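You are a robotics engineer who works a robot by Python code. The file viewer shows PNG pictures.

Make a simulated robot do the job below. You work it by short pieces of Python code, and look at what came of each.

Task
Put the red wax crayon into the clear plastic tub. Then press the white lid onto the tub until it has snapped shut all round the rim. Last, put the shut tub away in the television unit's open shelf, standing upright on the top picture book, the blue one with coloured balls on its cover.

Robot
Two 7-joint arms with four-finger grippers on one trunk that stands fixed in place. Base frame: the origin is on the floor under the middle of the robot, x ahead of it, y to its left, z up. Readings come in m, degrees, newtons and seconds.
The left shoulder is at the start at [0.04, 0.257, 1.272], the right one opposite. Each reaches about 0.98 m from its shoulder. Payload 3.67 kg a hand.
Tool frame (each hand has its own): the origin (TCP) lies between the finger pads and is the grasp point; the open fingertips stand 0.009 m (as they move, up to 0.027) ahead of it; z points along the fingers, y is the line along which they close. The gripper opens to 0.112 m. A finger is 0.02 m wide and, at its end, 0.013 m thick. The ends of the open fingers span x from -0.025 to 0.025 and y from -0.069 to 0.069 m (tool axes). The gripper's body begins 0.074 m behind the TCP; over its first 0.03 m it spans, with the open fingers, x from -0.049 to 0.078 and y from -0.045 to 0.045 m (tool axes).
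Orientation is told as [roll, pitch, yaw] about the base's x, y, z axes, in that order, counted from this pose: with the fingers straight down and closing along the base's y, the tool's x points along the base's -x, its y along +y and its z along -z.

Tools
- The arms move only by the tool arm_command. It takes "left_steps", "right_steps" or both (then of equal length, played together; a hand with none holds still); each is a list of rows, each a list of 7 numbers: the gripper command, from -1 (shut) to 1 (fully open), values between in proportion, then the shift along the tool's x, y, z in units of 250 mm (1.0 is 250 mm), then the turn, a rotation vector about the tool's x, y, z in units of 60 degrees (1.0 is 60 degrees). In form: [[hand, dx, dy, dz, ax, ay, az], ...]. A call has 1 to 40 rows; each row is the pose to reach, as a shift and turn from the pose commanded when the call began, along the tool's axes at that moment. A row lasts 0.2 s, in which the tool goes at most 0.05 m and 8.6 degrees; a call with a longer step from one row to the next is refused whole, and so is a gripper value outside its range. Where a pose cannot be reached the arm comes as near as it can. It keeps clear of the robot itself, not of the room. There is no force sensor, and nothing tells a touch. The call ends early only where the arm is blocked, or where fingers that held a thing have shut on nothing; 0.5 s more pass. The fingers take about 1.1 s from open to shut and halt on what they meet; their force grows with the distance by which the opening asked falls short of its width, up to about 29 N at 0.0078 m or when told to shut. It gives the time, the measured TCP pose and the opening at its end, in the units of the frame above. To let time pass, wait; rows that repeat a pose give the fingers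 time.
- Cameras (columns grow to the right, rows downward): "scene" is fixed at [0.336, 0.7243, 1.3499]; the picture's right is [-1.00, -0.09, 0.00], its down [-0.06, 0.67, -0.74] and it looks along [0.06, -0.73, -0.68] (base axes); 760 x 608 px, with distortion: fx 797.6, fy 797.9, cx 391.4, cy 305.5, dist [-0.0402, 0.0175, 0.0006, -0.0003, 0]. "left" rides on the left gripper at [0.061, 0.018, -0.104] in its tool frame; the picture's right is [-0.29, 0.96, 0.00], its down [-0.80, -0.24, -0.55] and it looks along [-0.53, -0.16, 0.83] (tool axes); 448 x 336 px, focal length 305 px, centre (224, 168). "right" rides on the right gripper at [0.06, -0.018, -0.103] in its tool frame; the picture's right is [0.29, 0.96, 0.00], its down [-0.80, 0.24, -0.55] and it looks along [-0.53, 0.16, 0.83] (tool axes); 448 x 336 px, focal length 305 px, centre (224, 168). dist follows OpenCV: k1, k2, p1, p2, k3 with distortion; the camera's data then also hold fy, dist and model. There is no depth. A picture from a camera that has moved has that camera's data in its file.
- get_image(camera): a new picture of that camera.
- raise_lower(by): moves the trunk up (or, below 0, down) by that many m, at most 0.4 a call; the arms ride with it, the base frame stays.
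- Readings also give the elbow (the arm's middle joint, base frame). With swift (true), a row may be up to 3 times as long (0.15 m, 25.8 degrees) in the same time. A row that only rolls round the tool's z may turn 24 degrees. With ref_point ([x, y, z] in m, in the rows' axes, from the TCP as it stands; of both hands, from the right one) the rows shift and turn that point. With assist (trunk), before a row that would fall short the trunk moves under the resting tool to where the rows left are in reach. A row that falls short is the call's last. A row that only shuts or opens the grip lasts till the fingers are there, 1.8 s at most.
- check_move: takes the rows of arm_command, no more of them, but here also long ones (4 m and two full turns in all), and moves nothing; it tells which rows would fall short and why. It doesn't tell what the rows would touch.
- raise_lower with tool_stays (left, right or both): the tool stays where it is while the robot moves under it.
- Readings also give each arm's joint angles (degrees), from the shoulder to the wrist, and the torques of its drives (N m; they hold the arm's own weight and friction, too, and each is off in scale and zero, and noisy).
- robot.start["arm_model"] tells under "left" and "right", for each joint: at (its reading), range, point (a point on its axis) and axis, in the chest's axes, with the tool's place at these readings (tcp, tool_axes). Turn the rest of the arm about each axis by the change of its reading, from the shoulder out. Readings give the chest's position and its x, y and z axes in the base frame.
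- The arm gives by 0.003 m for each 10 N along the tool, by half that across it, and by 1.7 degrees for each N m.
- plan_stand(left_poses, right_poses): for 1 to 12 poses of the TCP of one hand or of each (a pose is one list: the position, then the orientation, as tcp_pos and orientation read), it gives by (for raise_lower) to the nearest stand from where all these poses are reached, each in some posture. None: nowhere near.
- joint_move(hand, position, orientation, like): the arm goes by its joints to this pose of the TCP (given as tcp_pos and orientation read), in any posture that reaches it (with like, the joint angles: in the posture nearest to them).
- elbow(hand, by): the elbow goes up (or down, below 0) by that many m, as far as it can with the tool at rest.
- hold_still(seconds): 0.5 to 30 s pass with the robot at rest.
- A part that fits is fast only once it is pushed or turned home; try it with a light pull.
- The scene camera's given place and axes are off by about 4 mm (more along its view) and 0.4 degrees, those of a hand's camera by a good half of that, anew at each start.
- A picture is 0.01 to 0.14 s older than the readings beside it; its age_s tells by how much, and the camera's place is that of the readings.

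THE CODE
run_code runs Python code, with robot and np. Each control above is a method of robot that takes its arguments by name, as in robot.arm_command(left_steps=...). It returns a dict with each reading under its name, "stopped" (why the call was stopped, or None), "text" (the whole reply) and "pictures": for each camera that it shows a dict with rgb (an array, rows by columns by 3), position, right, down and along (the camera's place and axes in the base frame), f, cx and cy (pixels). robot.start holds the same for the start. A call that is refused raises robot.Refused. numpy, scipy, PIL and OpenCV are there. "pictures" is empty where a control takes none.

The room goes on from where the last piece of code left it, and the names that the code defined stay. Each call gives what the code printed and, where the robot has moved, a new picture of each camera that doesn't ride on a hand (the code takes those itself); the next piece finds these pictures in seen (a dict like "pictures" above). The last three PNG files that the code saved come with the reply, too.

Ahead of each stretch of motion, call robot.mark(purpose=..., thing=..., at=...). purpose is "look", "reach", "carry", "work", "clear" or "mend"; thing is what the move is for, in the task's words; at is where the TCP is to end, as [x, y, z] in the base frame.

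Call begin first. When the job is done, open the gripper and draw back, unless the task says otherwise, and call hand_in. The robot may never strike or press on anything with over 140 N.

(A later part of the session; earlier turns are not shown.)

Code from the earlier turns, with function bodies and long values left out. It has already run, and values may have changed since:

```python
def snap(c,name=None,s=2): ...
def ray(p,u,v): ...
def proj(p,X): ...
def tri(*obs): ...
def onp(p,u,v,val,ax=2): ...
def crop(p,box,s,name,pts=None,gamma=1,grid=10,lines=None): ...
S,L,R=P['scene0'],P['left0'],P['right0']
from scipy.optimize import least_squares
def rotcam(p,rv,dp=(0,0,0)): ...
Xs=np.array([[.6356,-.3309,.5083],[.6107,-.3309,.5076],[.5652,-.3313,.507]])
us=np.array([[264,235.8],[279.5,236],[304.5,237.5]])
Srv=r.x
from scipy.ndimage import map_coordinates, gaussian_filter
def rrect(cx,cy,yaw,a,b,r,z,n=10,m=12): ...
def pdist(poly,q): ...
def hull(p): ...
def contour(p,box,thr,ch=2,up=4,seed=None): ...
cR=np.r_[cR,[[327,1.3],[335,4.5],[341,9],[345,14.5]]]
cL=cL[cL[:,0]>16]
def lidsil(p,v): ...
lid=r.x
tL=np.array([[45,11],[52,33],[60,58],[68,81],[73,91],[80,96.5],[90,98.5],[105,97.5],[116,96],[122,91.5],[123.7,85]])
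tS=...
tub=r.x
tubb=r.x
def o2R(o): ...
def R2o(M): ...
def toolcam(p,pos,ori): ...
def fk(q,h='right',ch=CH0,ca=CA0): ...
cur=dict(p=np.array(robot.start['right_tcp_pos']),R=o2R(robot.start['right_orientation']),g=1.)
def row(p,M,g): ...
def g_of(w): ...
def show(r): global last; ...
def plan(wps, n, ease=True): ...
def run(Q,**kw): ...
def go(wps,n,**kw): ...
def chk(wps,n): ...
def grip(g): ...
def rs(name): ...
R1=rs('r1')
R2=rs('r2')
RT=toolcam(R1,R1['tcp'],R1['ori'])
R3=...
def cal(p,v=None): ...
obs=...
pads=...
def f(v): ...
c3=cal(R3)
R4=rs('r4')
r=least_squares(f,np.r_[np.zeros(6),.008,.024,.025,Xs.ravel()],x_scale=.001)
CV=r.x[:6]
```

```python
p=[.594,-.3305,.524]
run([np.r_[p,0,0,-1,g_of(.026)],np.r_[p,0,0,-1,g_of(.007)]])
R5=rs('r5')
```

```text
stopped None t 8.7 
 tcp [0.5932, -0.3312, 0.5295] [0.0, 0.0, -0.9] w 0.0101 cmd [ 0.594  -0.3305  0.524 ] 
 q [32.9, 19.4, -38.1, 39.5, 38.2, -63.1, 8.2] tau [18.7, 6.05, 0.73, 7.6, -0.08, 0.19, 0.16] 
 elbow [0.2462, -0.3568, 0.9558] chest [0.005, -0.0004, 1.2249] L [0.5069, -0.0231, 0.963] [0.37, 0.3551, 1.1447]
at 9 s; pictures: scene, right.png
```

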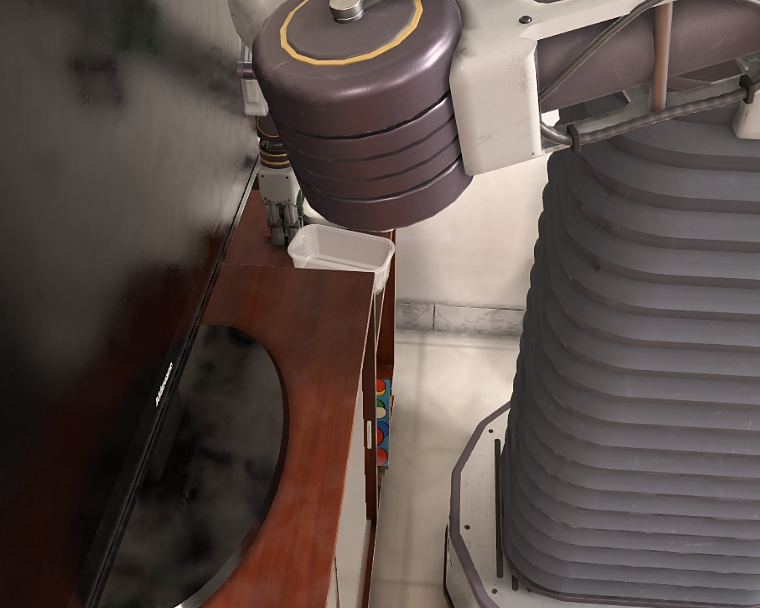

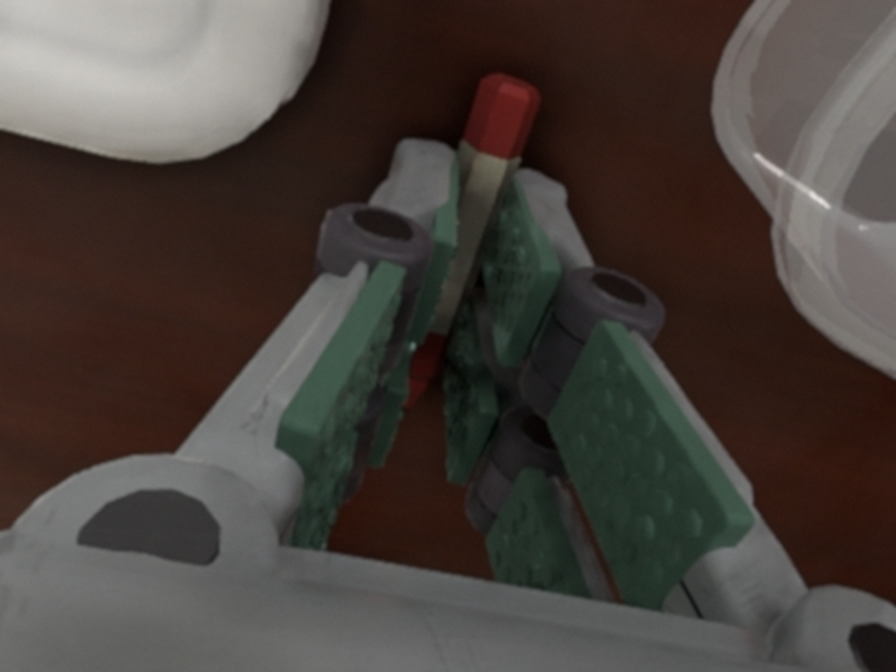

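```python
ZT=.5025
robot.mark(purpose='carry',thing='red wax crayon',at=[.485,-.245,.536])
g=cur['g']
go([([.592,-.330,.595],[0,0,-2],g),([.54,-.288,.622],[0,0,-8],g),([.484,-.2445,.61],[0,0,-13],g)],11)
R6=rs('r6');L1=snap('left')
```

```text
stopped None t 11.3 
 tcp [0.4818, -0.2434, 0.6127] [0.0, -0.3, -12.9] w 0.0101 cmd [ 0.484  -0.2445  0.61  ] 
 q [12.3, 31.1, -36.6, 87.8, 32.3, -80.5, 42.7] tau [17.06, 6.67, 4.75, 9.66, -0.12, -0.11, 0.0] 
 elbow [0.1327, -0.4188, 0.9288] chest [0.0052, -0.0006, 1.2254] L [0.5071, -0.0234, 0.9629] [0.3702, 0.3525, 1.1442]
at 11 s; pictures: scene, right.png, left.png
```

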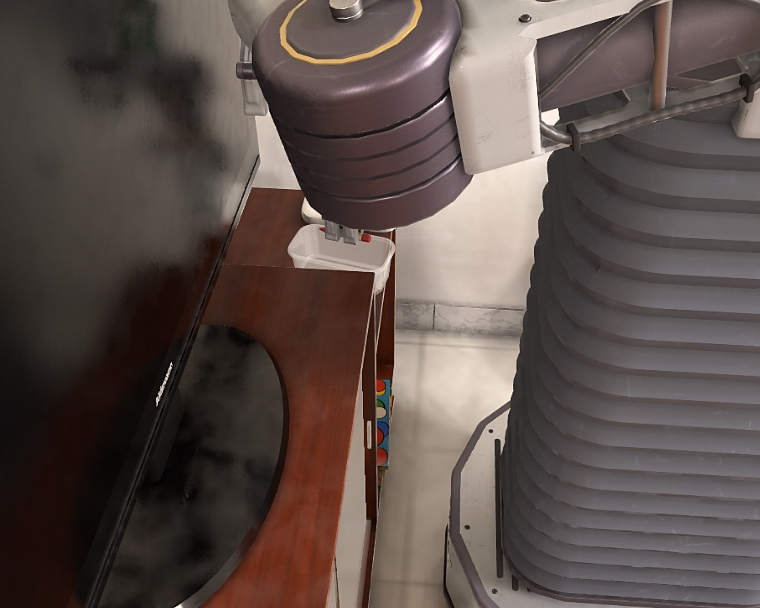

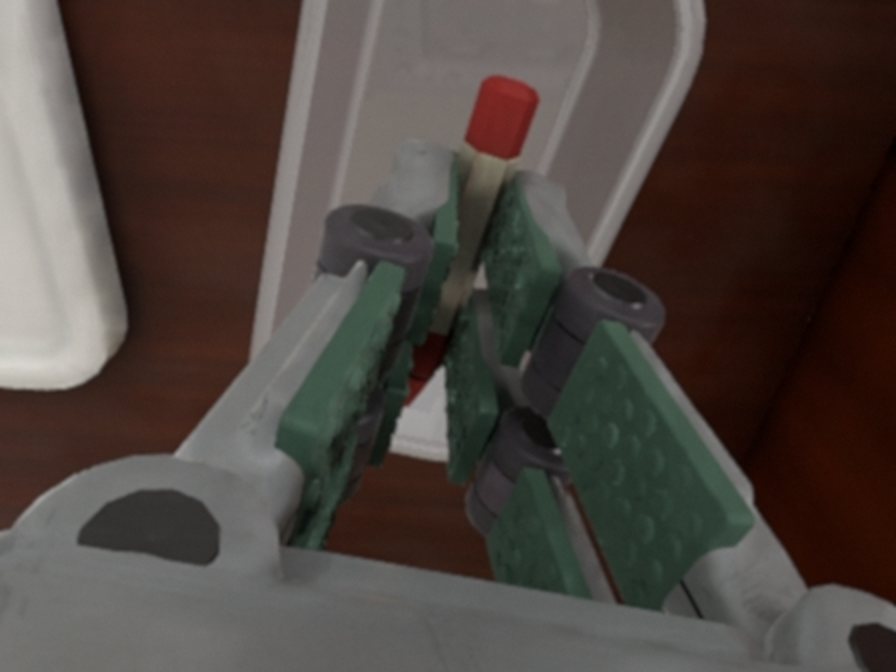

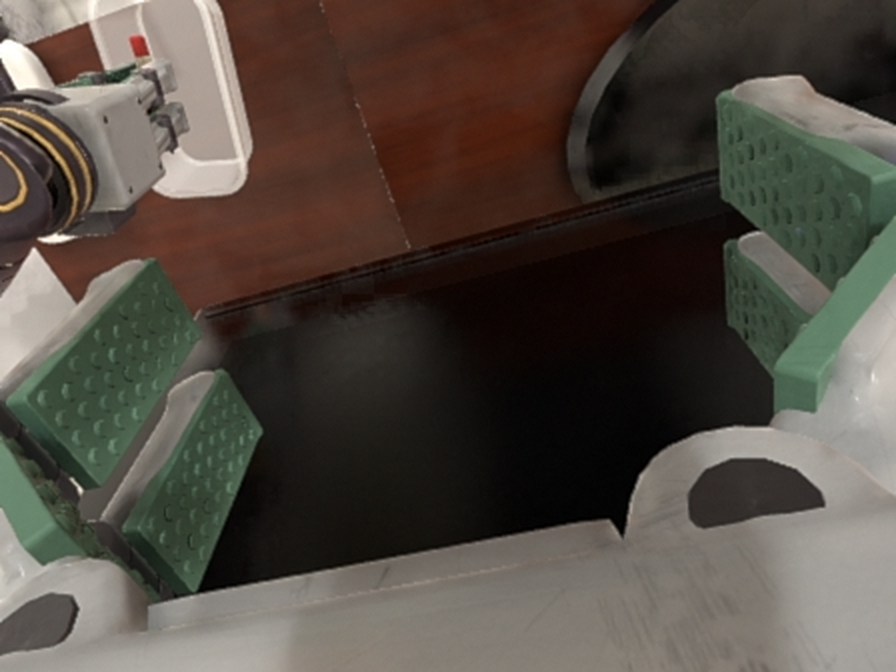

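```python
def snapedge(p,pts,rad=2.5):
    a=gaussian_filter((p['rgb'][...,1:].astype(float).mean(2)/255)**1.5,.7);gy,gx=np.gradient(a);out=[]
    for u,v in np.array(pts,float):
        us,vs=np.meshgrid(np.linspace(u-rad,u+rad,7),np.linspace(v-rad,v+rad,7))
        G=np.array([map_coordinates(g,[vs.ravel()-.5,us.ravel()-.5],order=1,mode='nearest') for g in(gx,gy)]);n=G[:,np.argmax((G**2).sum(0))];n=n/np.linalg.norm(n)
        t=np.linspace(-rad-1,rad+1,71);co=[v+t*n[1]-.5,u+t*n[0]-.5]
        m=map_coordinates(gx,co,order=3,mode='nearest')*n[0]+map_coordinates(gy,co,order=3,mode='nearest')*n[1]
        w=np.clip(m-.6*m.max(),0,None);tt=(w*t).sum()/w.sum();out.append((u+tt*n[0],v+tt*n[1]))
    return np.array(out)
rimobs=[(R6,np.array([[300,15],[290,85],[280,155],[268,240],[254,335],[702,10],[705,40],[697,75],[675,125],[648,180],[615,250],[395,452],[435,460]])/2),
(R3,np.array([[627,115],[636,150],[665,185],[720,219],[780,254],[830,269],[880,257]])/2),
(R4,np.array([[768,250],[780,290],[812,327],[855,355],[885,373]])/2),
(R1,np.array([[845,10],[857,40],[848,75],[800,130],[750,186],[700,243],[670,275]])/2),
(R,np.array([[356,138],[358,145],[413,149],[430,133],[445,120],[444,42]]))]
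rimobs=[(p,snapedge(p,t)) for p,t in rimobs]
def ft(v,cv): return np.concatenate([pdist(proj(cal(p,cv),rrect(*v[:7])),t) for p,t in rimobs])
for cv in(np.zeros(6),CV):
    r=least_squares(ft,tub,args=(cv,),x_scale=[.001,.001,1,.001,.001,.001,.001],loss='soft_l1');print(r.x,np.std(r.fun),np.round(r.fun,1))
tub=r.x
pts=np.r_[rrect(*tub),rrect(*tub[:3],*tubb,ZT),rrect(*lid[:6],ZT)]
crop(cal(R6),(0,0,448,260),3,'a',pts,gamma=.7,grid=20)
crop(cal(R4),(248,0,448,220),5,'b',pts,gamma=.7,grid=20)
crop(cal(R1),(100,0,448,180),4,'c',pts,gamma=.7,grid=20)
```

```text
[  0.4911  -0.2447 -13.1915   0.1617   0.0906   0.0251   0.5619] 0.7686394102072415 [ 0.2  0.1 -0.  -0.3 -0.6 -0.3 -0.5  0.1  0.5  0.5  0.7  1.4  1.1 -0.1
 -0.4 -0.   0.3  0.1  0.6  1.   0.9 -0.6 -1.4  0.   0.1  0.6 -0.3 -0.5
 -0.3 -0.3 -0.2 -0.5  0.6 -0.3 -2.3 -0.8 -0.9  2. ]
[  0.4899  -0.246  -13.2003   0.1615   0.0907   0.0244   0.5624] 0.5707395876085631 [-0.1 -0.  -0.1 -0.2 -0.4 -0.4 -0.8 -0.3  0.1  0.1  0.2  0.7  0.4 -0.1
 -0.5  0.   0.4  0.4  0.2  0.5  2.  -0.3 -1.6 -0.   0.1  0.7  0.   0.2
  0.4  0.4  0.4 -0.  -0.1 -0.4 -1.2  0.4  0.3  0.7]
at 11 s; pictures: a.png, b.png, c.png
```

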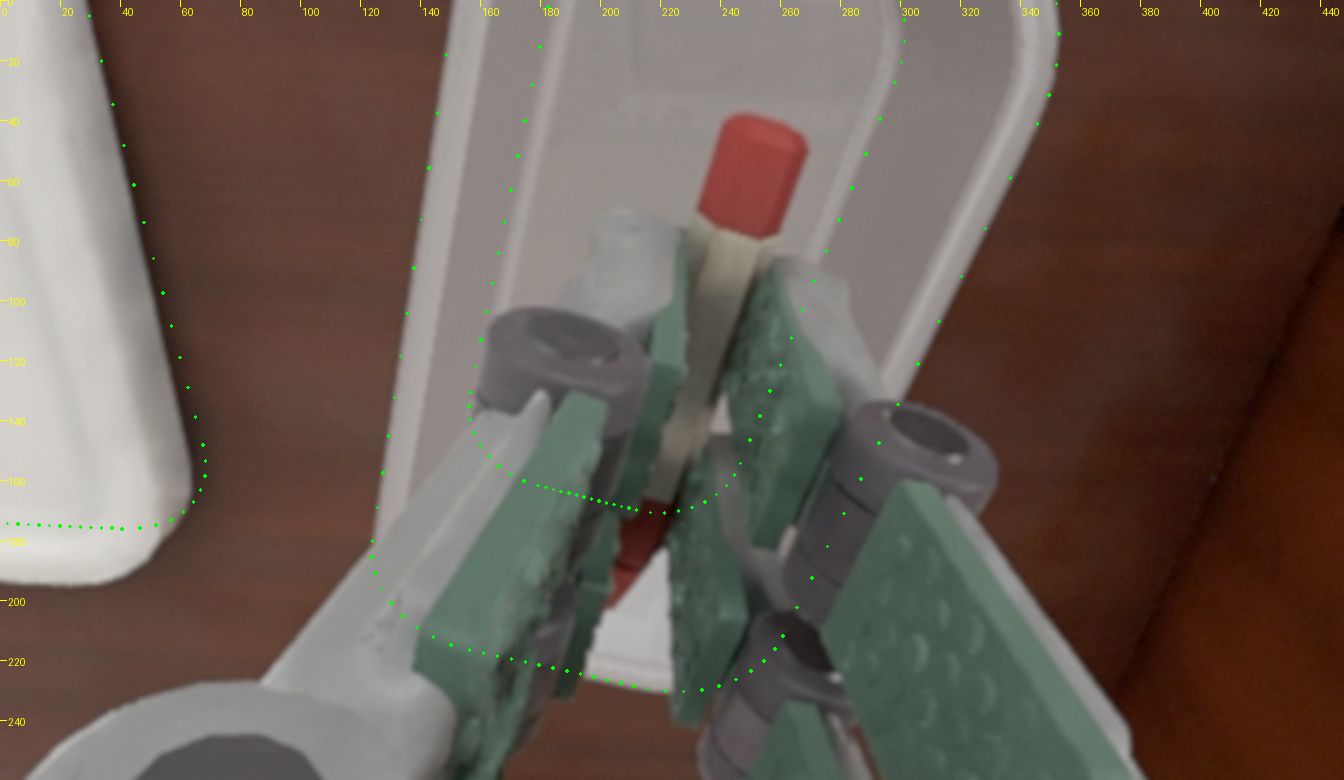

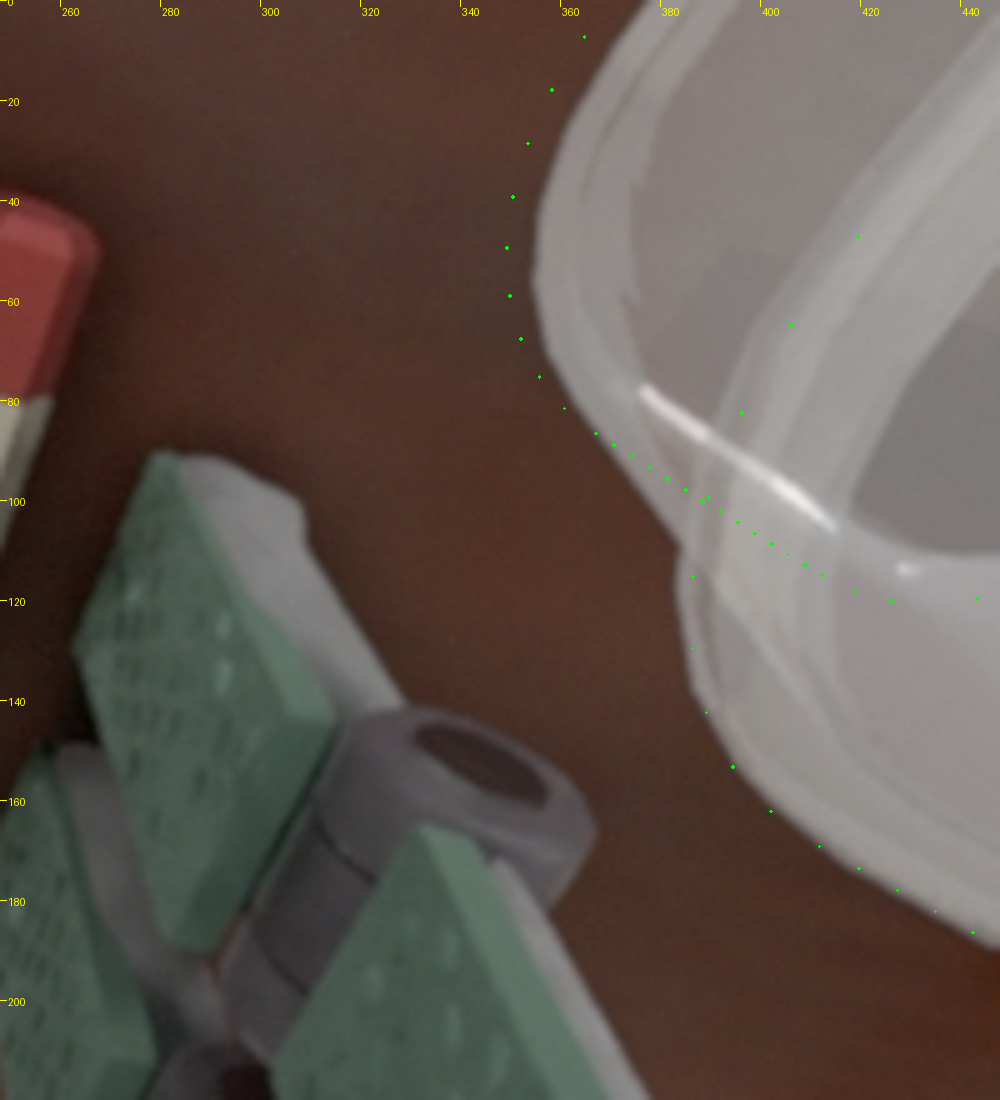

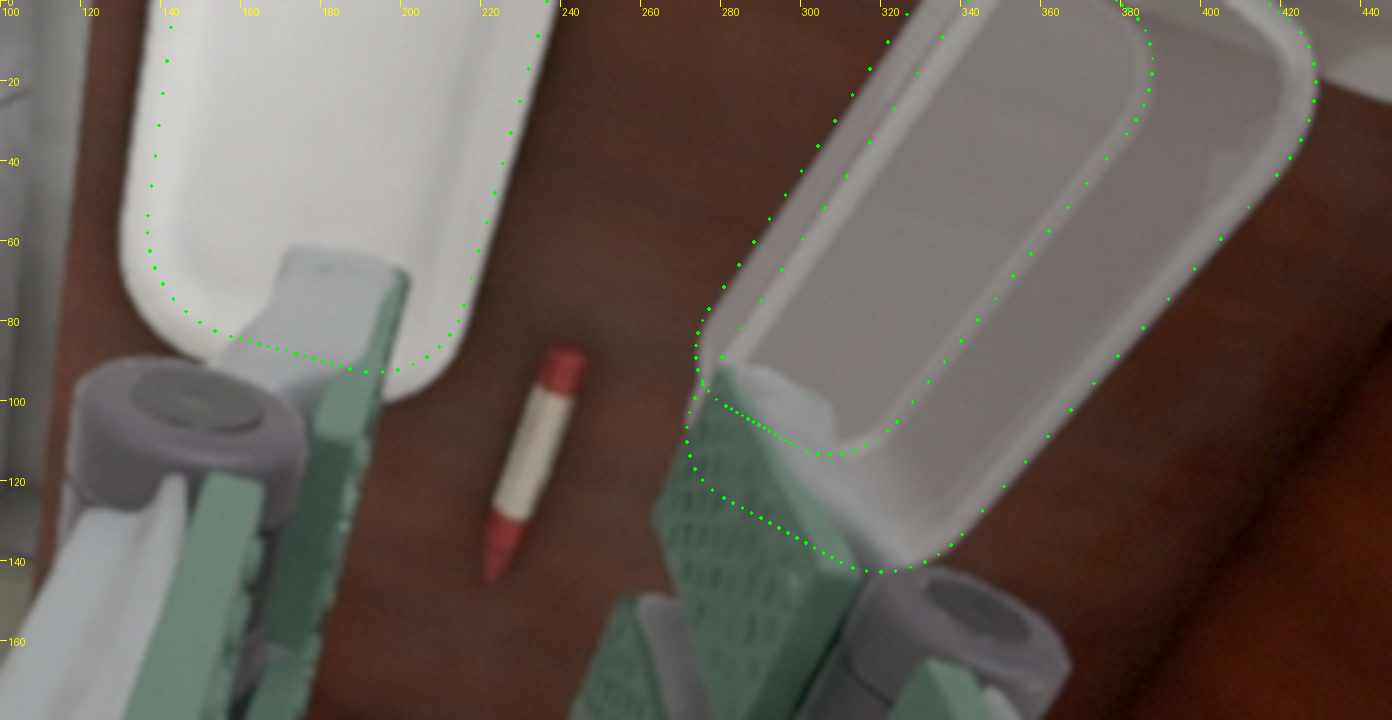

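```python
go([([.490,-.246,.5325],[0,0,-13.2],cur['g'])],6)
R7=rs('r7')
robot.mark(purpose='clear',thing='red wax crayon',at=[.49,-.246,.615])
grip(g_of(.022))
R8=rs('r8')
# refit the lid from the pictures taken on the way
lidobs=[(R,snapedge(R,cR[:-4:4],1.5)),(R,cR[-4:]),
(R1,np.array([[136,5],[133,32],[130,60],[134,77],[145,87],[199,100],[210,94],[217,80],[226,48],[237,5]])),
(R2,np.array([[241,3],[232,35],[222,68],[215,95],[209,108],[198,115]])),
(R3,np.array([[35,10],[80,42],[140,57],[200,73],[260,85],[315,73],[355,35],[368,8]])/2),
(R4,np.array([[8,131],[70,147],[140,162],[200,160],[260,132],[305,85],[330,30]])/2),
(R6,np.array([[60,10],[80,100],[100,190],[120,280],[127,325],[108,362],[70,389],[15,388]])/2)]
lidobs=lidobs[:2]+[(p,snapedge(p,t)) for p,t in lidobs[2:]]
def lidpts(v):
    b=v[7];return np.concatenate([rrect(*v[:6],ZT)]+[rrect(*v[:3],v[3]-2*b*(1-np.cos(a)),v[4]-2*b*(1-np.cos(a)),v[5]-b*(1-np.cos(a)),ZT+v[6]-b+b*np.sin(a)) for a in(0,.5,1,1.57)])
def fl(v,cv): return np.concatenate([pdist(hull(proj(cal(p,cv),lidpts(v))),t) for p,t in lidobs]+[[(v[7]-.003)/.002]])
for cv in(np.zeros(6),CV):
    r=least_squares(fl,np.r_[lid[:6],.018,.003],args=(cv,),x_scale=[.001,.001,1,.001,.001,.001,.001,.001],loss='soft_l1');print(r.x,np.std(r.fun))
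lid=r.x;print(np.round(r.fun,1))
```

```text
stopped None t 12.9 
 tcp [0.4889, -0.2475, 0.5336] [0.0, -0.2, -12.9] w 0.0101 cmd [ 0.49   -0.246   0.5325] 
 q [14.4, 25.4, -38.6, 72.2, 30.2, -70.6, 38.4] tau [16.19, 6.51, 4.54, 10.46, -0.1, 0.03, 0.11] 
 elbow [0.1424, -0.3901, 0.9171] chest [0.0053, -0.0006, 1.2254] L [0.507, -0.0234, 0.9629] [0.3702, 0.3525, 1.1442]
stopped None t 13.5 
 tcp [0.4897, -0.2452, 0.5346] [0.0, -0.2, -13.4] w 0.0221 cmd [ 0.49   -0.246   0.5325] 
 q [14.4, 25.2, -38.5, 72.2, 30.1, -70.7, 38.8] tau [16.16, 6.54, 3.41, 9.78, -0.23, -0.07, 0.22] 
 elbow [0.1443, -0.3867, 0.9161] chest [0.0053, -0.0005, 1.2254] L [0.5071, -0.0232, 0.9628] [0.3702, 0.3525, 1.1442]
[ 0.4967 -0.4143  0.8089  0.1713  0.0963  0.0294  0.0255  0.0033] 0.8925584739887551
[ 0.4951 -0.4152  0.8039  0.1672  0.0946  0.0292  0.0234 -0.0017] 0.7558874897703537
[ 0.2  0.2  0.3  0.6  0.2  0.1  0.1  0.3 -0.1 -0.1 -0.   0.3 -0.2 -0.
 -0.1 -0.1 -0.7 -0.5  0.1  0.2  0.4  0.4  0.3  0.2  0.   0.  -0.3 -0.5
 -0.6 -0.3 -0.2 -0.2 -0.1 -0.   0.   0.2  0.1  0.3  0.3  0.5  0.5  0.6
  0.7  0.8  0.3 -0.7 -0.3  0.3  0.3  0.8 -0.1 -0.4 -0.7 -0.3 -0.5 -0.2
  0.2 -0.  -0.5 -0.2 -0.   0.3  0.6  0.2 -0.  -0.7 -0.3  0.5 -0.1 -0.2
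 -0.1 -0.7 -1.4  0.2 -0.1  0.2  0.6  1.7 -1.4 -0.4 -2.2 -0.1  1.9  3.9
  0.9  0.5 -1.  -1.5 -2.3]
at 14 s; pictures: scene, right.png
```

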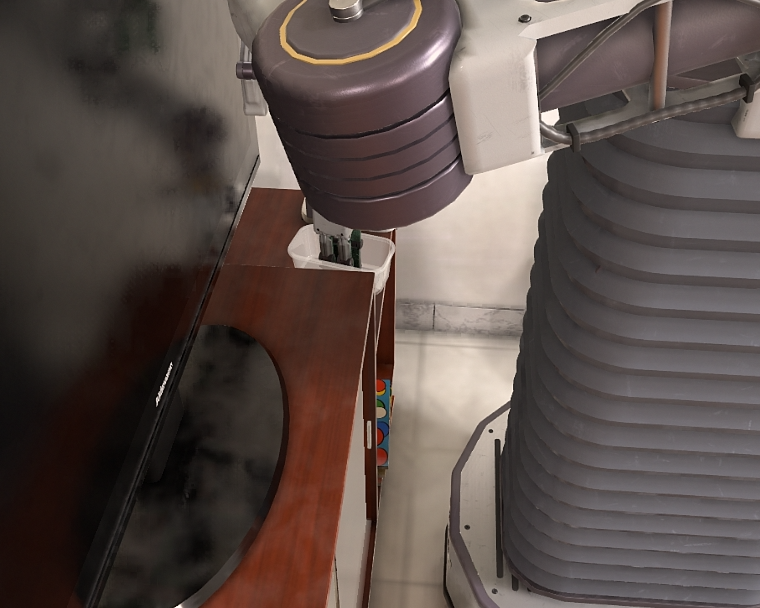

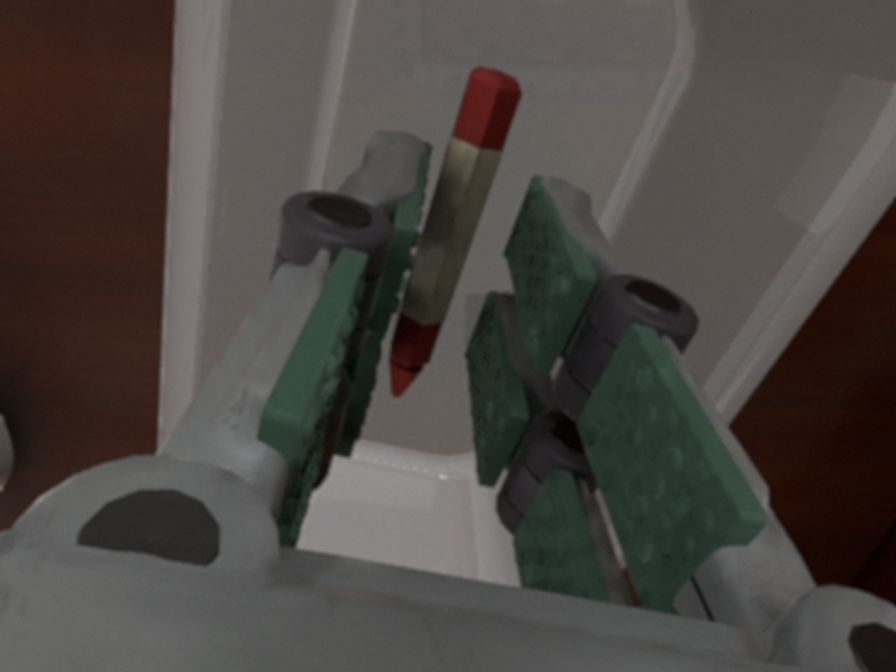

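```python
g=cur['g']
Q=plan([([.490,-.246,.60],[0,0,-13.2],g),([.490,-.256,.632],[0,0,-12.5],g)],7)
Q[:,6]=np.where(Q[:,2]>.612,1,g);print(Q[:,2],Q[:,6])
run(Q)
R9=rs('r9')
```

```text
[0.541  0.5556 0.5738 0.5929 0.6105 0.6242 0.632 ] [-0.6071 -0.6071 -0.6071 -0.6071 -0.6071  1.      1.    ]
stopped None t 15.5 
 tcp [0.4889, -0.2559, 0.6343] [0.0, 0.2, -12.6] w 0.1116 cmd [ 0.49  -0.256  0.632] 
 q [13.0, 33.1, -35.6, 90.1, 34.5, -82.7, 42.2] tau [16.44, 7.93, 5.95, 9.83, -0.26, -0.15, 0.19] 
 elbow [0.1338, -0.4333, 0.9343] chest [0.0053, -0.0007, 1.2246] L [0.5072, -0.0234, 0.9628] [0.3702, 0.3512, 1.146]
at 16 s; pictures: scene, right.png
```

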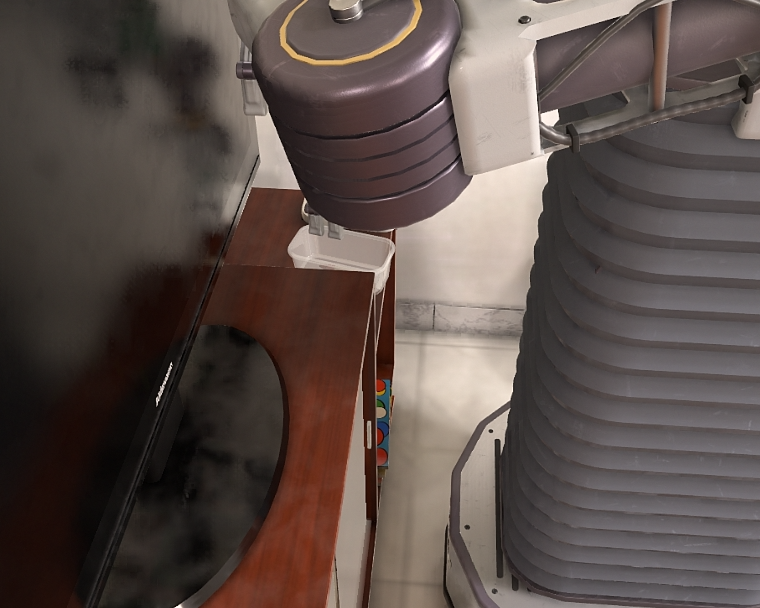

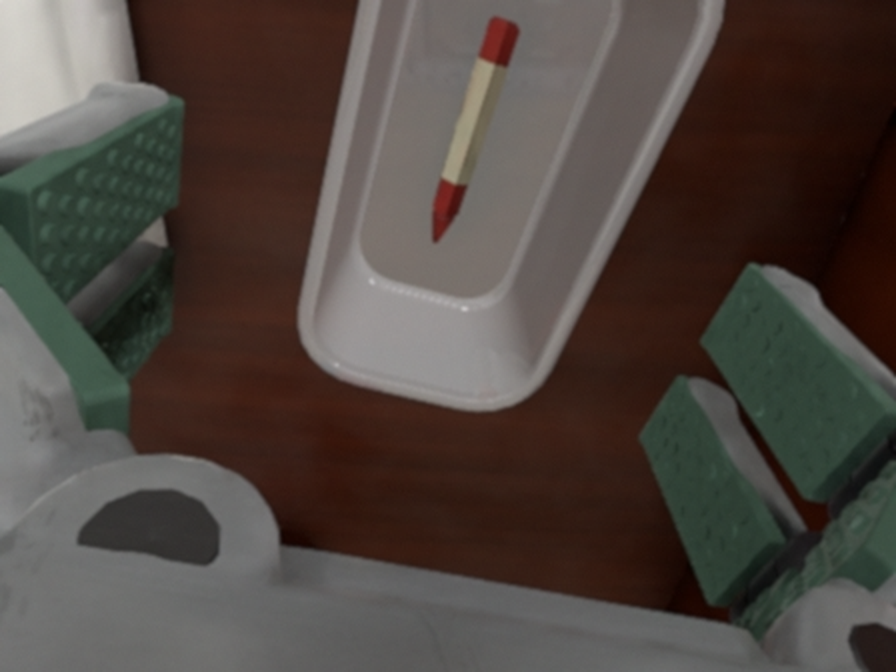

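```python
robot.mark(purpose='reach',thing='white lid',at=[.495,-.415,.523])
go([([.493,-.35,.62],[0,0,-4],1),([.4955,-.415,.575],[0,0,.8],1)],8)
R10=rs('r10');S1=snap('scene',s=1);L2=snap('left')
```

```text
stopped None t 17.6 
 tcp [0.4948, -0.4146, 0.5778] [0.0, -0.1, 0.6] w 0.1116 cmd [ 0.4955 -0.415   0.575 ] 
 q [12.8, 41.1, -32.3, 74.4, 44.5, -69.5, 12.5] tau [15.16, 15.31, 6.29, 8.51, -0.12, 0.0, 0.17] 
 elbow [0.1262, -0.4747, 0.9614] chest [0.0054, -0.0023, 1.225] L [0.5071, -0.0235, 0.9629] [0.371, 0.3526, 1.1445]
at 18 s; pictures: scene, right.png, scene.png, left.png
```

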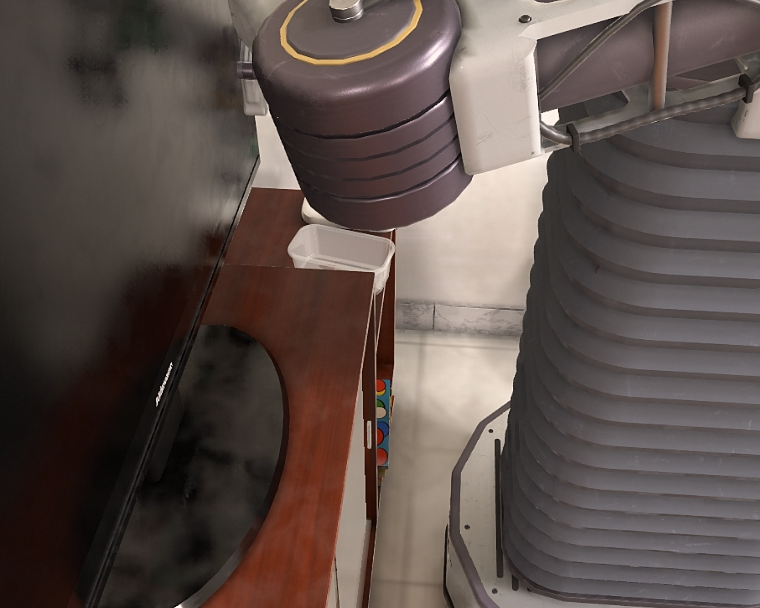

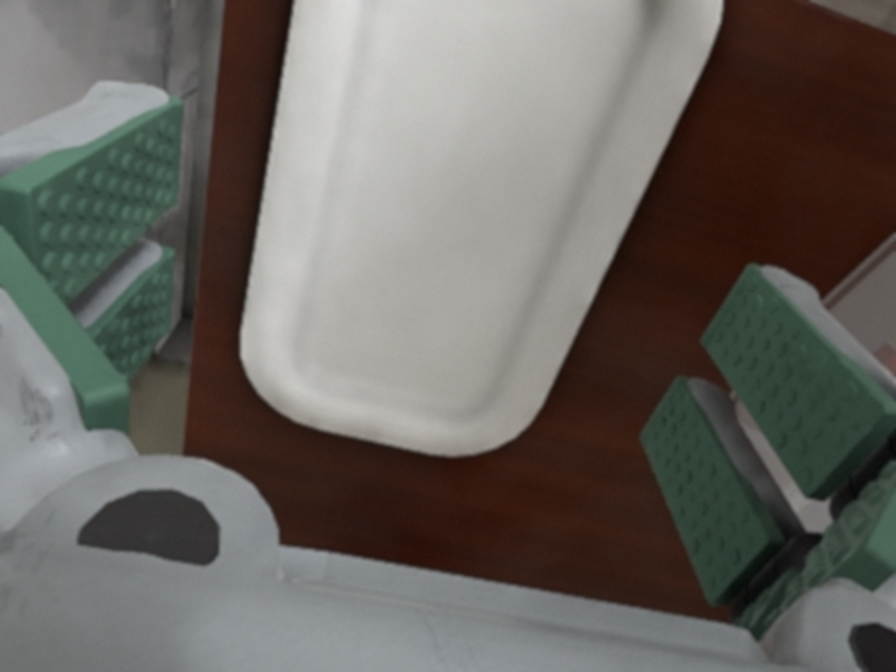

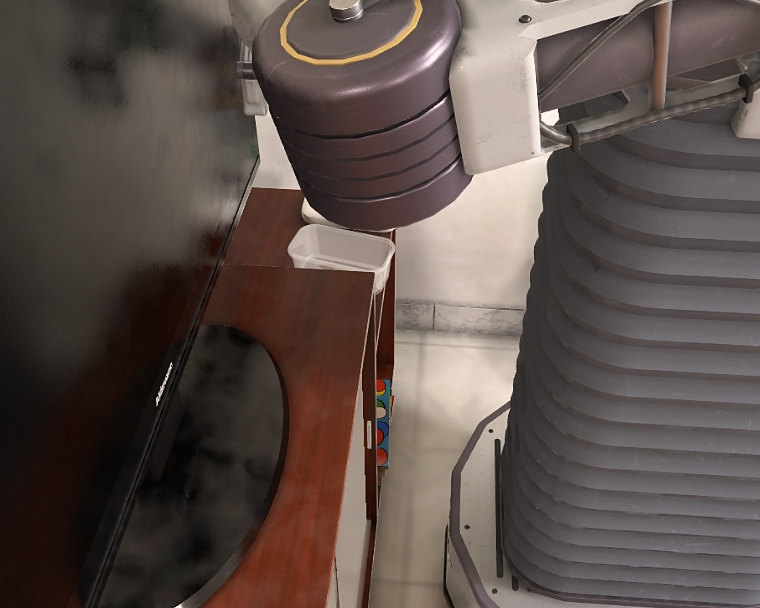

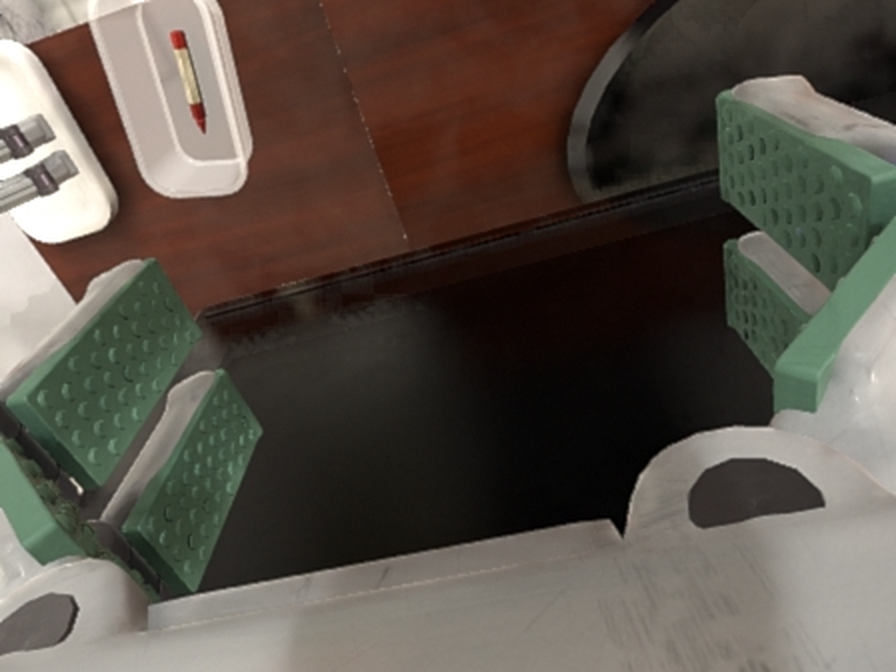

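```python
rimobs.append((R9,snapedge(R9,np.array([[356,12],[340,90],[323,175],[305,260],[298,315],[305,350],[330,375],[375,390],[420,401],[470,411],[510,406],[543,382],[575,325],[625,228],[675,128],[712,55],[723,15]])/2)))
lidobs.append((R10,snapedge(R10,np.array([[291,15],[277,100],[260,200],[245,295],[241,355],[258,395],[295,421],[345,436],[400,450],[450,457],[500,447],[535,418],[575,335],[630,222],[680,122],[714,50],[722,15]])/2)))
def lidpts(v):
    b=v[7];return np.concatenate([rrect(*v[:6],ZT+v[8],m=0)]+[rrect(*v[:3],v[3]-2*b*(1-np.cos(a)),v[4]-2*b*(1-np.cos(a)),v[5]-b*(1-np.cos(a)),ZT+v[6]-b+b*np.sin(a),m=0) for a in(0,.5,1,1.57)])
def rimpts(v): return np.r_[rrect(*v[:7],m=0),rrect(*v[:6],v[6]-.002,m=0)]
cams=[R,R1,R2,R3,R4,R6,R9,R10]
def F(x):
    cv=x[:18];l=x[18:27];t=x[27:34];e=x[34:].reshape(-1,6)
    C={id(p):rotcam(cal(p,cv),e[i,:3],e[i,3:]) for i,p in enumerate(cams)}
    lp=lidpts(l);tp=rimpts(t)
    return np.concatenate([f(cv)]+[pdist(hull(proj(C[id(p)],lp)),o)/.5 for p,o in lidobs]+[pdist(hull(proj(C[id(p)],tp)),o)/.5 for p,o in rimobs]+[(e[:,:3]/.0012).ravel(),(e[:,3:]/.0003).ravel(),[(l[7]-.003)/.001]])
x0=np.r_[CV,.007,.024,.025,Xs.ravel(),lid[:7],.003,.002,tub,np.zeros(6*len(cams))];sc=np.full(len(x0),.001);sc[[20,29]]=1
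r=least_squares(F,x0,x_scale=sc,loss='soft_l1',max_nfev=30);sd=np.sqrt(np.diag(np.linalg.inv(r.jac.T@r.jac)))
print(np.degrees(r.x[:3]),r.x[3:9]);print('lid',r.x[18:27],sd[18:27]);print('tub',r.x[27:34],sd[27:34],np.std(r.fun));print(r.x[34:].reshape(-1,6))
CV=r.x[:6];lid=r.x[18:27];tub=r.x[27:34]
crop(cal(R10),(80,0,400,260),4,'a',np.r_[rrect(*lid[:6],ZT+lid[6]-lid[7]),rrect(*lid[:6],ZT+lid[8])],grid=20)
crop(S,(280,175,420,245),10,'b',gamma=2)
crop(R4,(0,0,200,110),6,'c',gamma=1)
```

```text
[-0.2665  0.0107  0.1496] [ 0.0016 -0.0022 -0.0001  0.0068  0.0244  0.0249]
lid [ 0.4954 -0.4152  0.4905  0.1696  0.0965  0.0297  0.0266  0.0035  0.0037] [0.0004 0.0003 0.1929 0.0006 0.0004 0.0005 0.0022 0.0011 0.0022]
tub [  0.4896  -0.246  -13.1546   0.1622   0.0907   0.0256   0.5624] [0.0004 0.0003 0.1566 0.0005 0.0003 0.0004 0.0021] 0.9925248014445126
[[-0.0001 -0.001  -0.0008  0.0001 -0.      0.    ]
 [-0.0002  0.0002 -0.      0.     -0.     -0.0002]
 [-0.0007 -0.0005  0.      0.0001 -0.0001  0.    ]
 [-0.0008  0.0002  0.0002 -0.0001 -0.0001 -0.0001]
 [ 0.     -0.     -0.0001  0.0001  0.      0.    ]
 [-0.      0.0007  0.0006 -0.     -0.0001 -0.    ]
 [ 0.001  -0.0002  0.0002  0.      0.0005  0.    ]
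 [ 0.0003  0.0043 -0.0002 -0.0004  0.0001  0.0002]]
at 18 s; pictures: a.png, b.png, c.png
```

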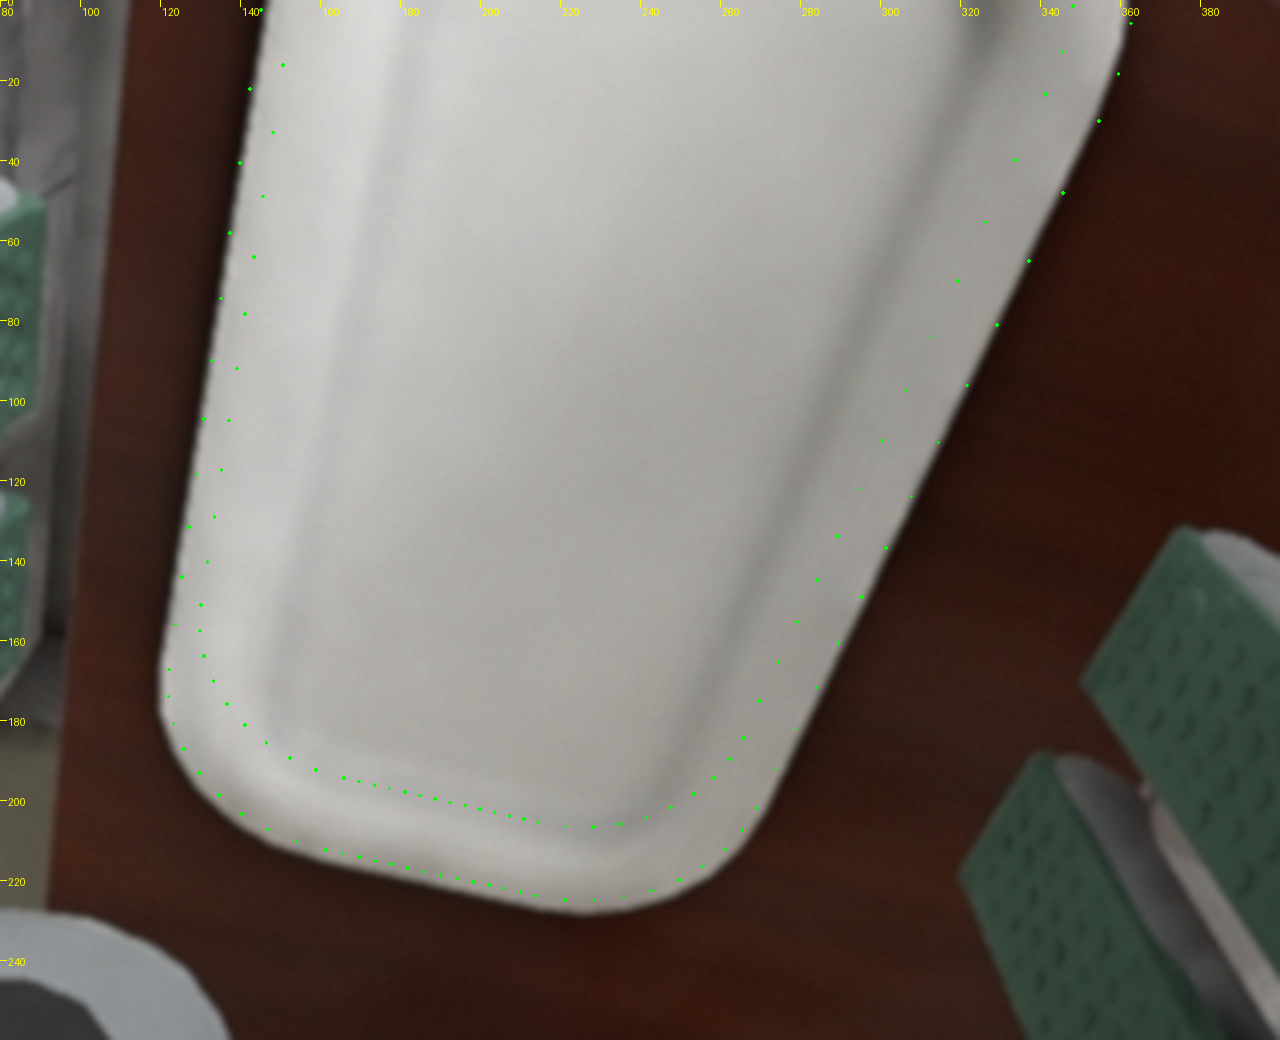

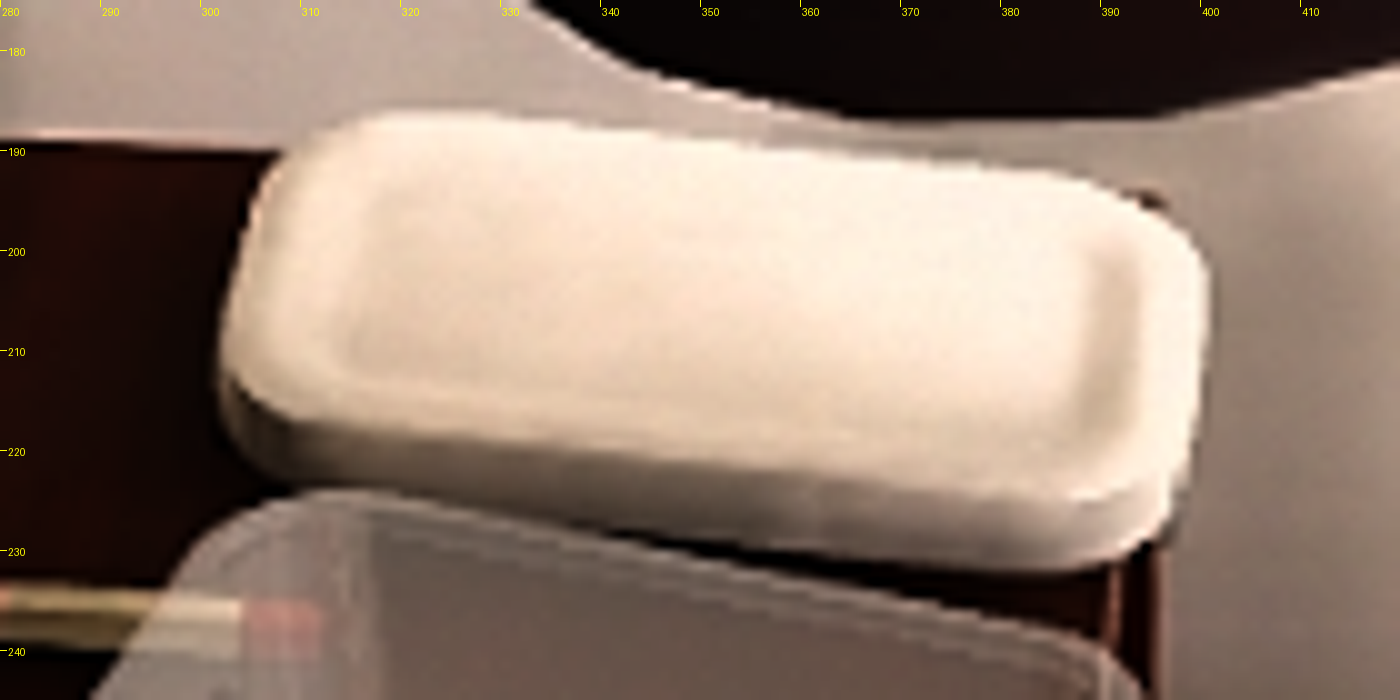

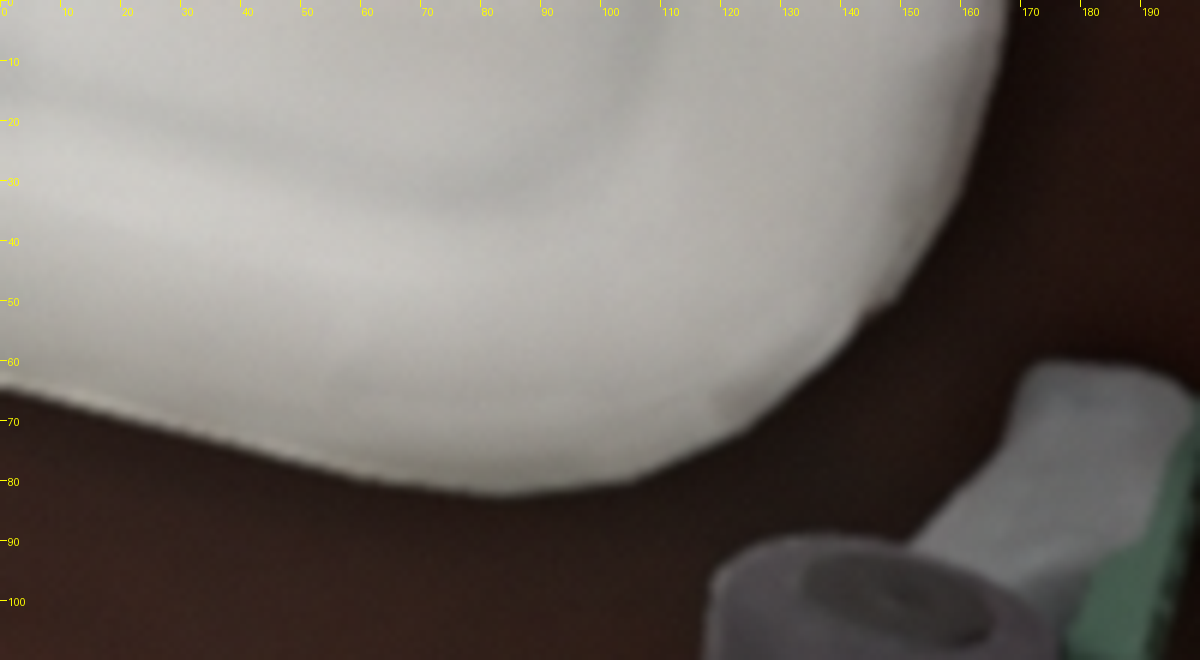

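```python
def lidpts2(v):
    p=lidpts(v);dx=p[:,0]-v[0];dz=p[:,2]-ZT-.01
    p[:,2]+=v[9]*dx+v[10]*(p[:,1]-v[1]);p[:,0]-=v[9]*dz;return p
cS=np.array([[301.8,212],[303,204],[305.5,195],[312,188],[322,186],[345,188.3],[370,190.8],[388,193],[397,197],[400.9,204],[400,215],[397,227],[390,231],[380,232],[350,229],[330,226.8],[307,222.7],[303,218.5]])
def F(x):
    cv=x[:18];l=x[18:29];t=x[29:36];sv=x[36:42];lv=x[42:48];e=x[48:].reshape(-1,6)
    C={id(p):rotcam(cal(p,cv),e[i,:3],e[i,3:]) for i,p in enumerate(cams)}
    C[id(S)]=rotcam(S,sv[:3],sv[3:]);C[id(L)]=rotcam(L,lv[:3],lv[3:])
    lp=lidpts2(l);tp=rimpts(t);X=cv[9:].reshape(3,3)
    return np.concatenate([f(cv)]+[pdist(hull(proj(C[id(p)],lp)),o)/.5 for p,o in lidobs+[(S,cS),(L,cL[::5])]]+[pdist(hull(proj(C[id(p)],tp)),o)/.5 for p,o in rimobs+[(S,tS),(L,tL)]]+[(e[:,:3]/.0012).ravel(),(e[:,3:]/.0003).ravel(),[(l[7]-.003)/.002,(X[0,2]-.5085)/.001],sv[:3]/.007,sv[3:]/.005,lv[:3]/.004,lv[3:]/.002,(proj(C[id(S)],X)-us).ravel()/.7,(proj(C[id(L)],X)-[[95.8,128],[89.5,117],[77,96]]).ravel()/.7])
x0=np.r_[CV,.007,.024,.025,Xs.ravel(),lid[:9],0,0,tub,Srv,np.zeros(9+6*len(cams))];sc=np.full(len(x0),.001);sc[[20,31]]=1
r=least_squares(F,x0,x_scale=sc,loss='soft_l1',max_nfev=30);sd=np.sqrt(np.diag(np.linalg.inv(r.jac.T@r.jac)))
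print(np.degrees(r.x[:3]),r.x[3:9]);print('lid',r.x[18:29],sd[18:29]);print('tub',r.x[29:36],sd[29:36],np.std(r.fun));print(r.x[36:].reshape(-1,6))
X2=r.x;SV=X2[36:42];LV=X2[42:48];S3=rotcam(S,SV[:3],SV[3:])
crop(S3,(280,175,420,285),9,'b',np.r_[lidpts2(X2[18:29])[:80],rrect(*X2[29:36])],gamma=2)
```

```text
[-0.3056 -0.059   0.1405] [ 0.0017 -0.0023  0.0008  0.0075  0.0251  0.0249]
lid [ 0.4951 -0.4148 -0.0678  0.1698  0.0981  0.0302  0.0208  0.0011  0.0051
  0.0642 -0.0021] [0.0004 0.0003 0.1327 0.0005 0.0003 0.0004 0.0018 0.002  0.0013 0.004
 0.0056]
tub [  0.4898  -0.246  -13.1629   0.162    0.0906   0.0256   0.5619] [0.0003 0.0003 0.1451 0.0005 0.0003 0.0004 0.0012] 0.8165425826626795
[[ 0.0027  0.0038 -0.0018 -0.0037  0.0017 -0.0033]
 [-0.0018  0.0008  0.0045  0.0003 -0.0015  0.0002]
 [-0.0006 -0.0007 -0.0002  0.0001 -0.0001  0.0001]
 [-0.0003  0.     -0.0001  0.     -0.     -0.0001]
 [ 0.0005 -0.0002  0.0001  0.      0.0001  0.    ]
 [-0.0005  0.0002 -0.0002 -0.     -0.0001 -0.0001]
 [ 0.     -0.0003  0.      0.0002  0.      0.0002]
 [-0.0004 -0.      0.0001 -0.     -0.0001  0.0001]
 [ 0.001  -0.0003  0.      0.0001  0.0005  0.0001]
 [-0.0001  0.0006 -0.0001 -0.0001  0.     -0.0003]]
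at 18 s; pictures: b.png
```

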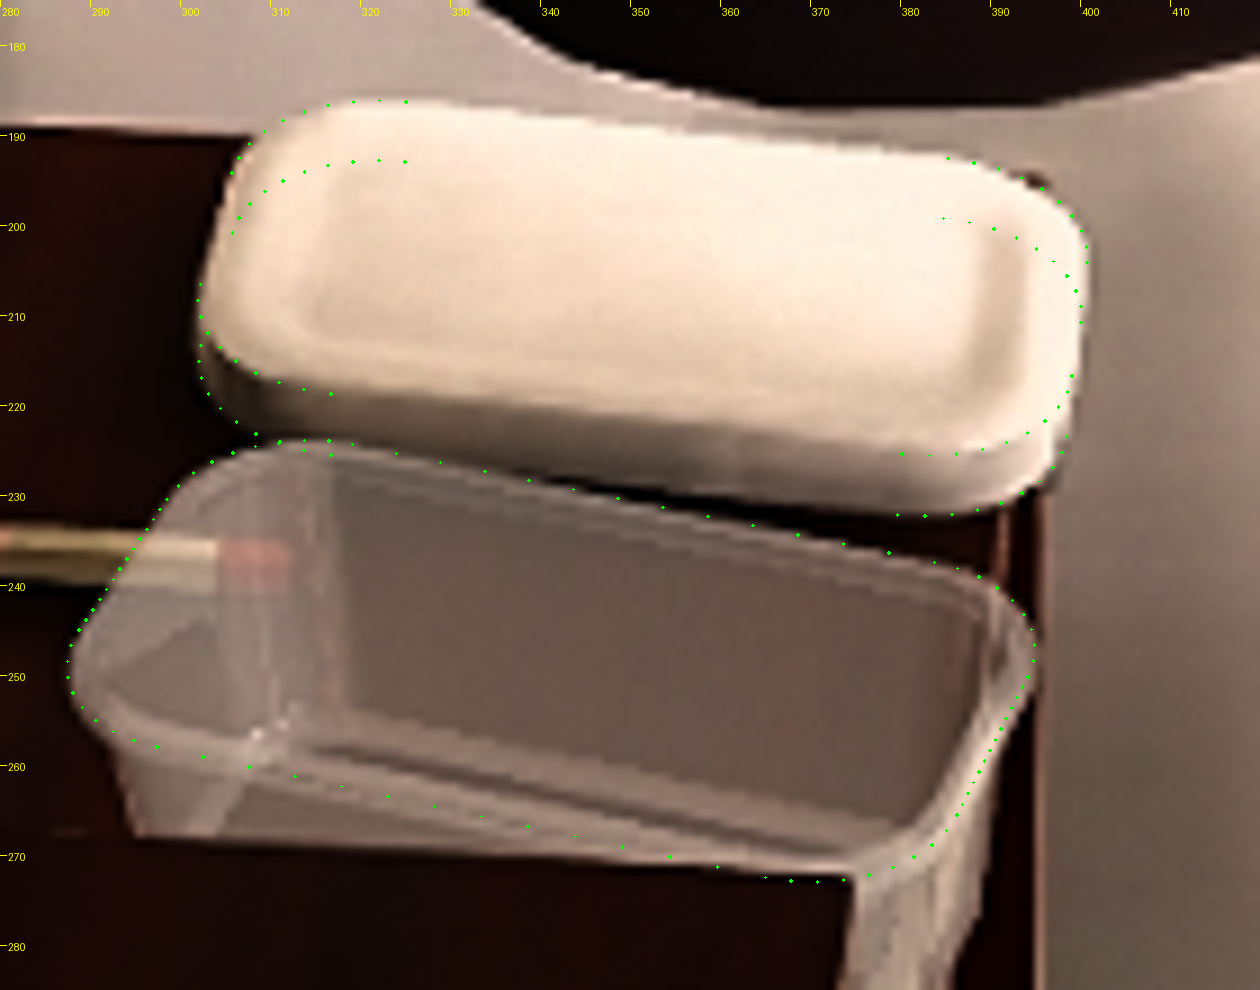

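```python
CV=X2[:6];lid=X2[18:29];tub=X2[29:36]
go([([.4952,-.4148,.5192],[0,-3.7,0],1)],6)
R11=rs('r11')
crop(cal(R11),(0,0,448,336),3,'a',lidpts2(lid)[40:80],grid=20)
```

```text
stopped None t 19.1 
 tcp [0.4928, -0.415, 0.5228] [0.3, -3.7, 0.1] w 0.1116 cmd [ 0.4952 -0.4148  0.5192] 
 q [12.8, 36.5, -33.1, 65.3, 42.2, -59.6, 9.8] tau [15.25, 14.23, 5.67, 8.58, -0.28, 0.07, 0.15] 
 elbow [0.1342, -0.4489, 0.9456] chest [0.0054, -0.0022, 1.225] L [0.5071, -0.0235, 0.9628] [0.371, 0.3526, 1.1445]
at 19 s; pictures: scene, right.png, a.png
```

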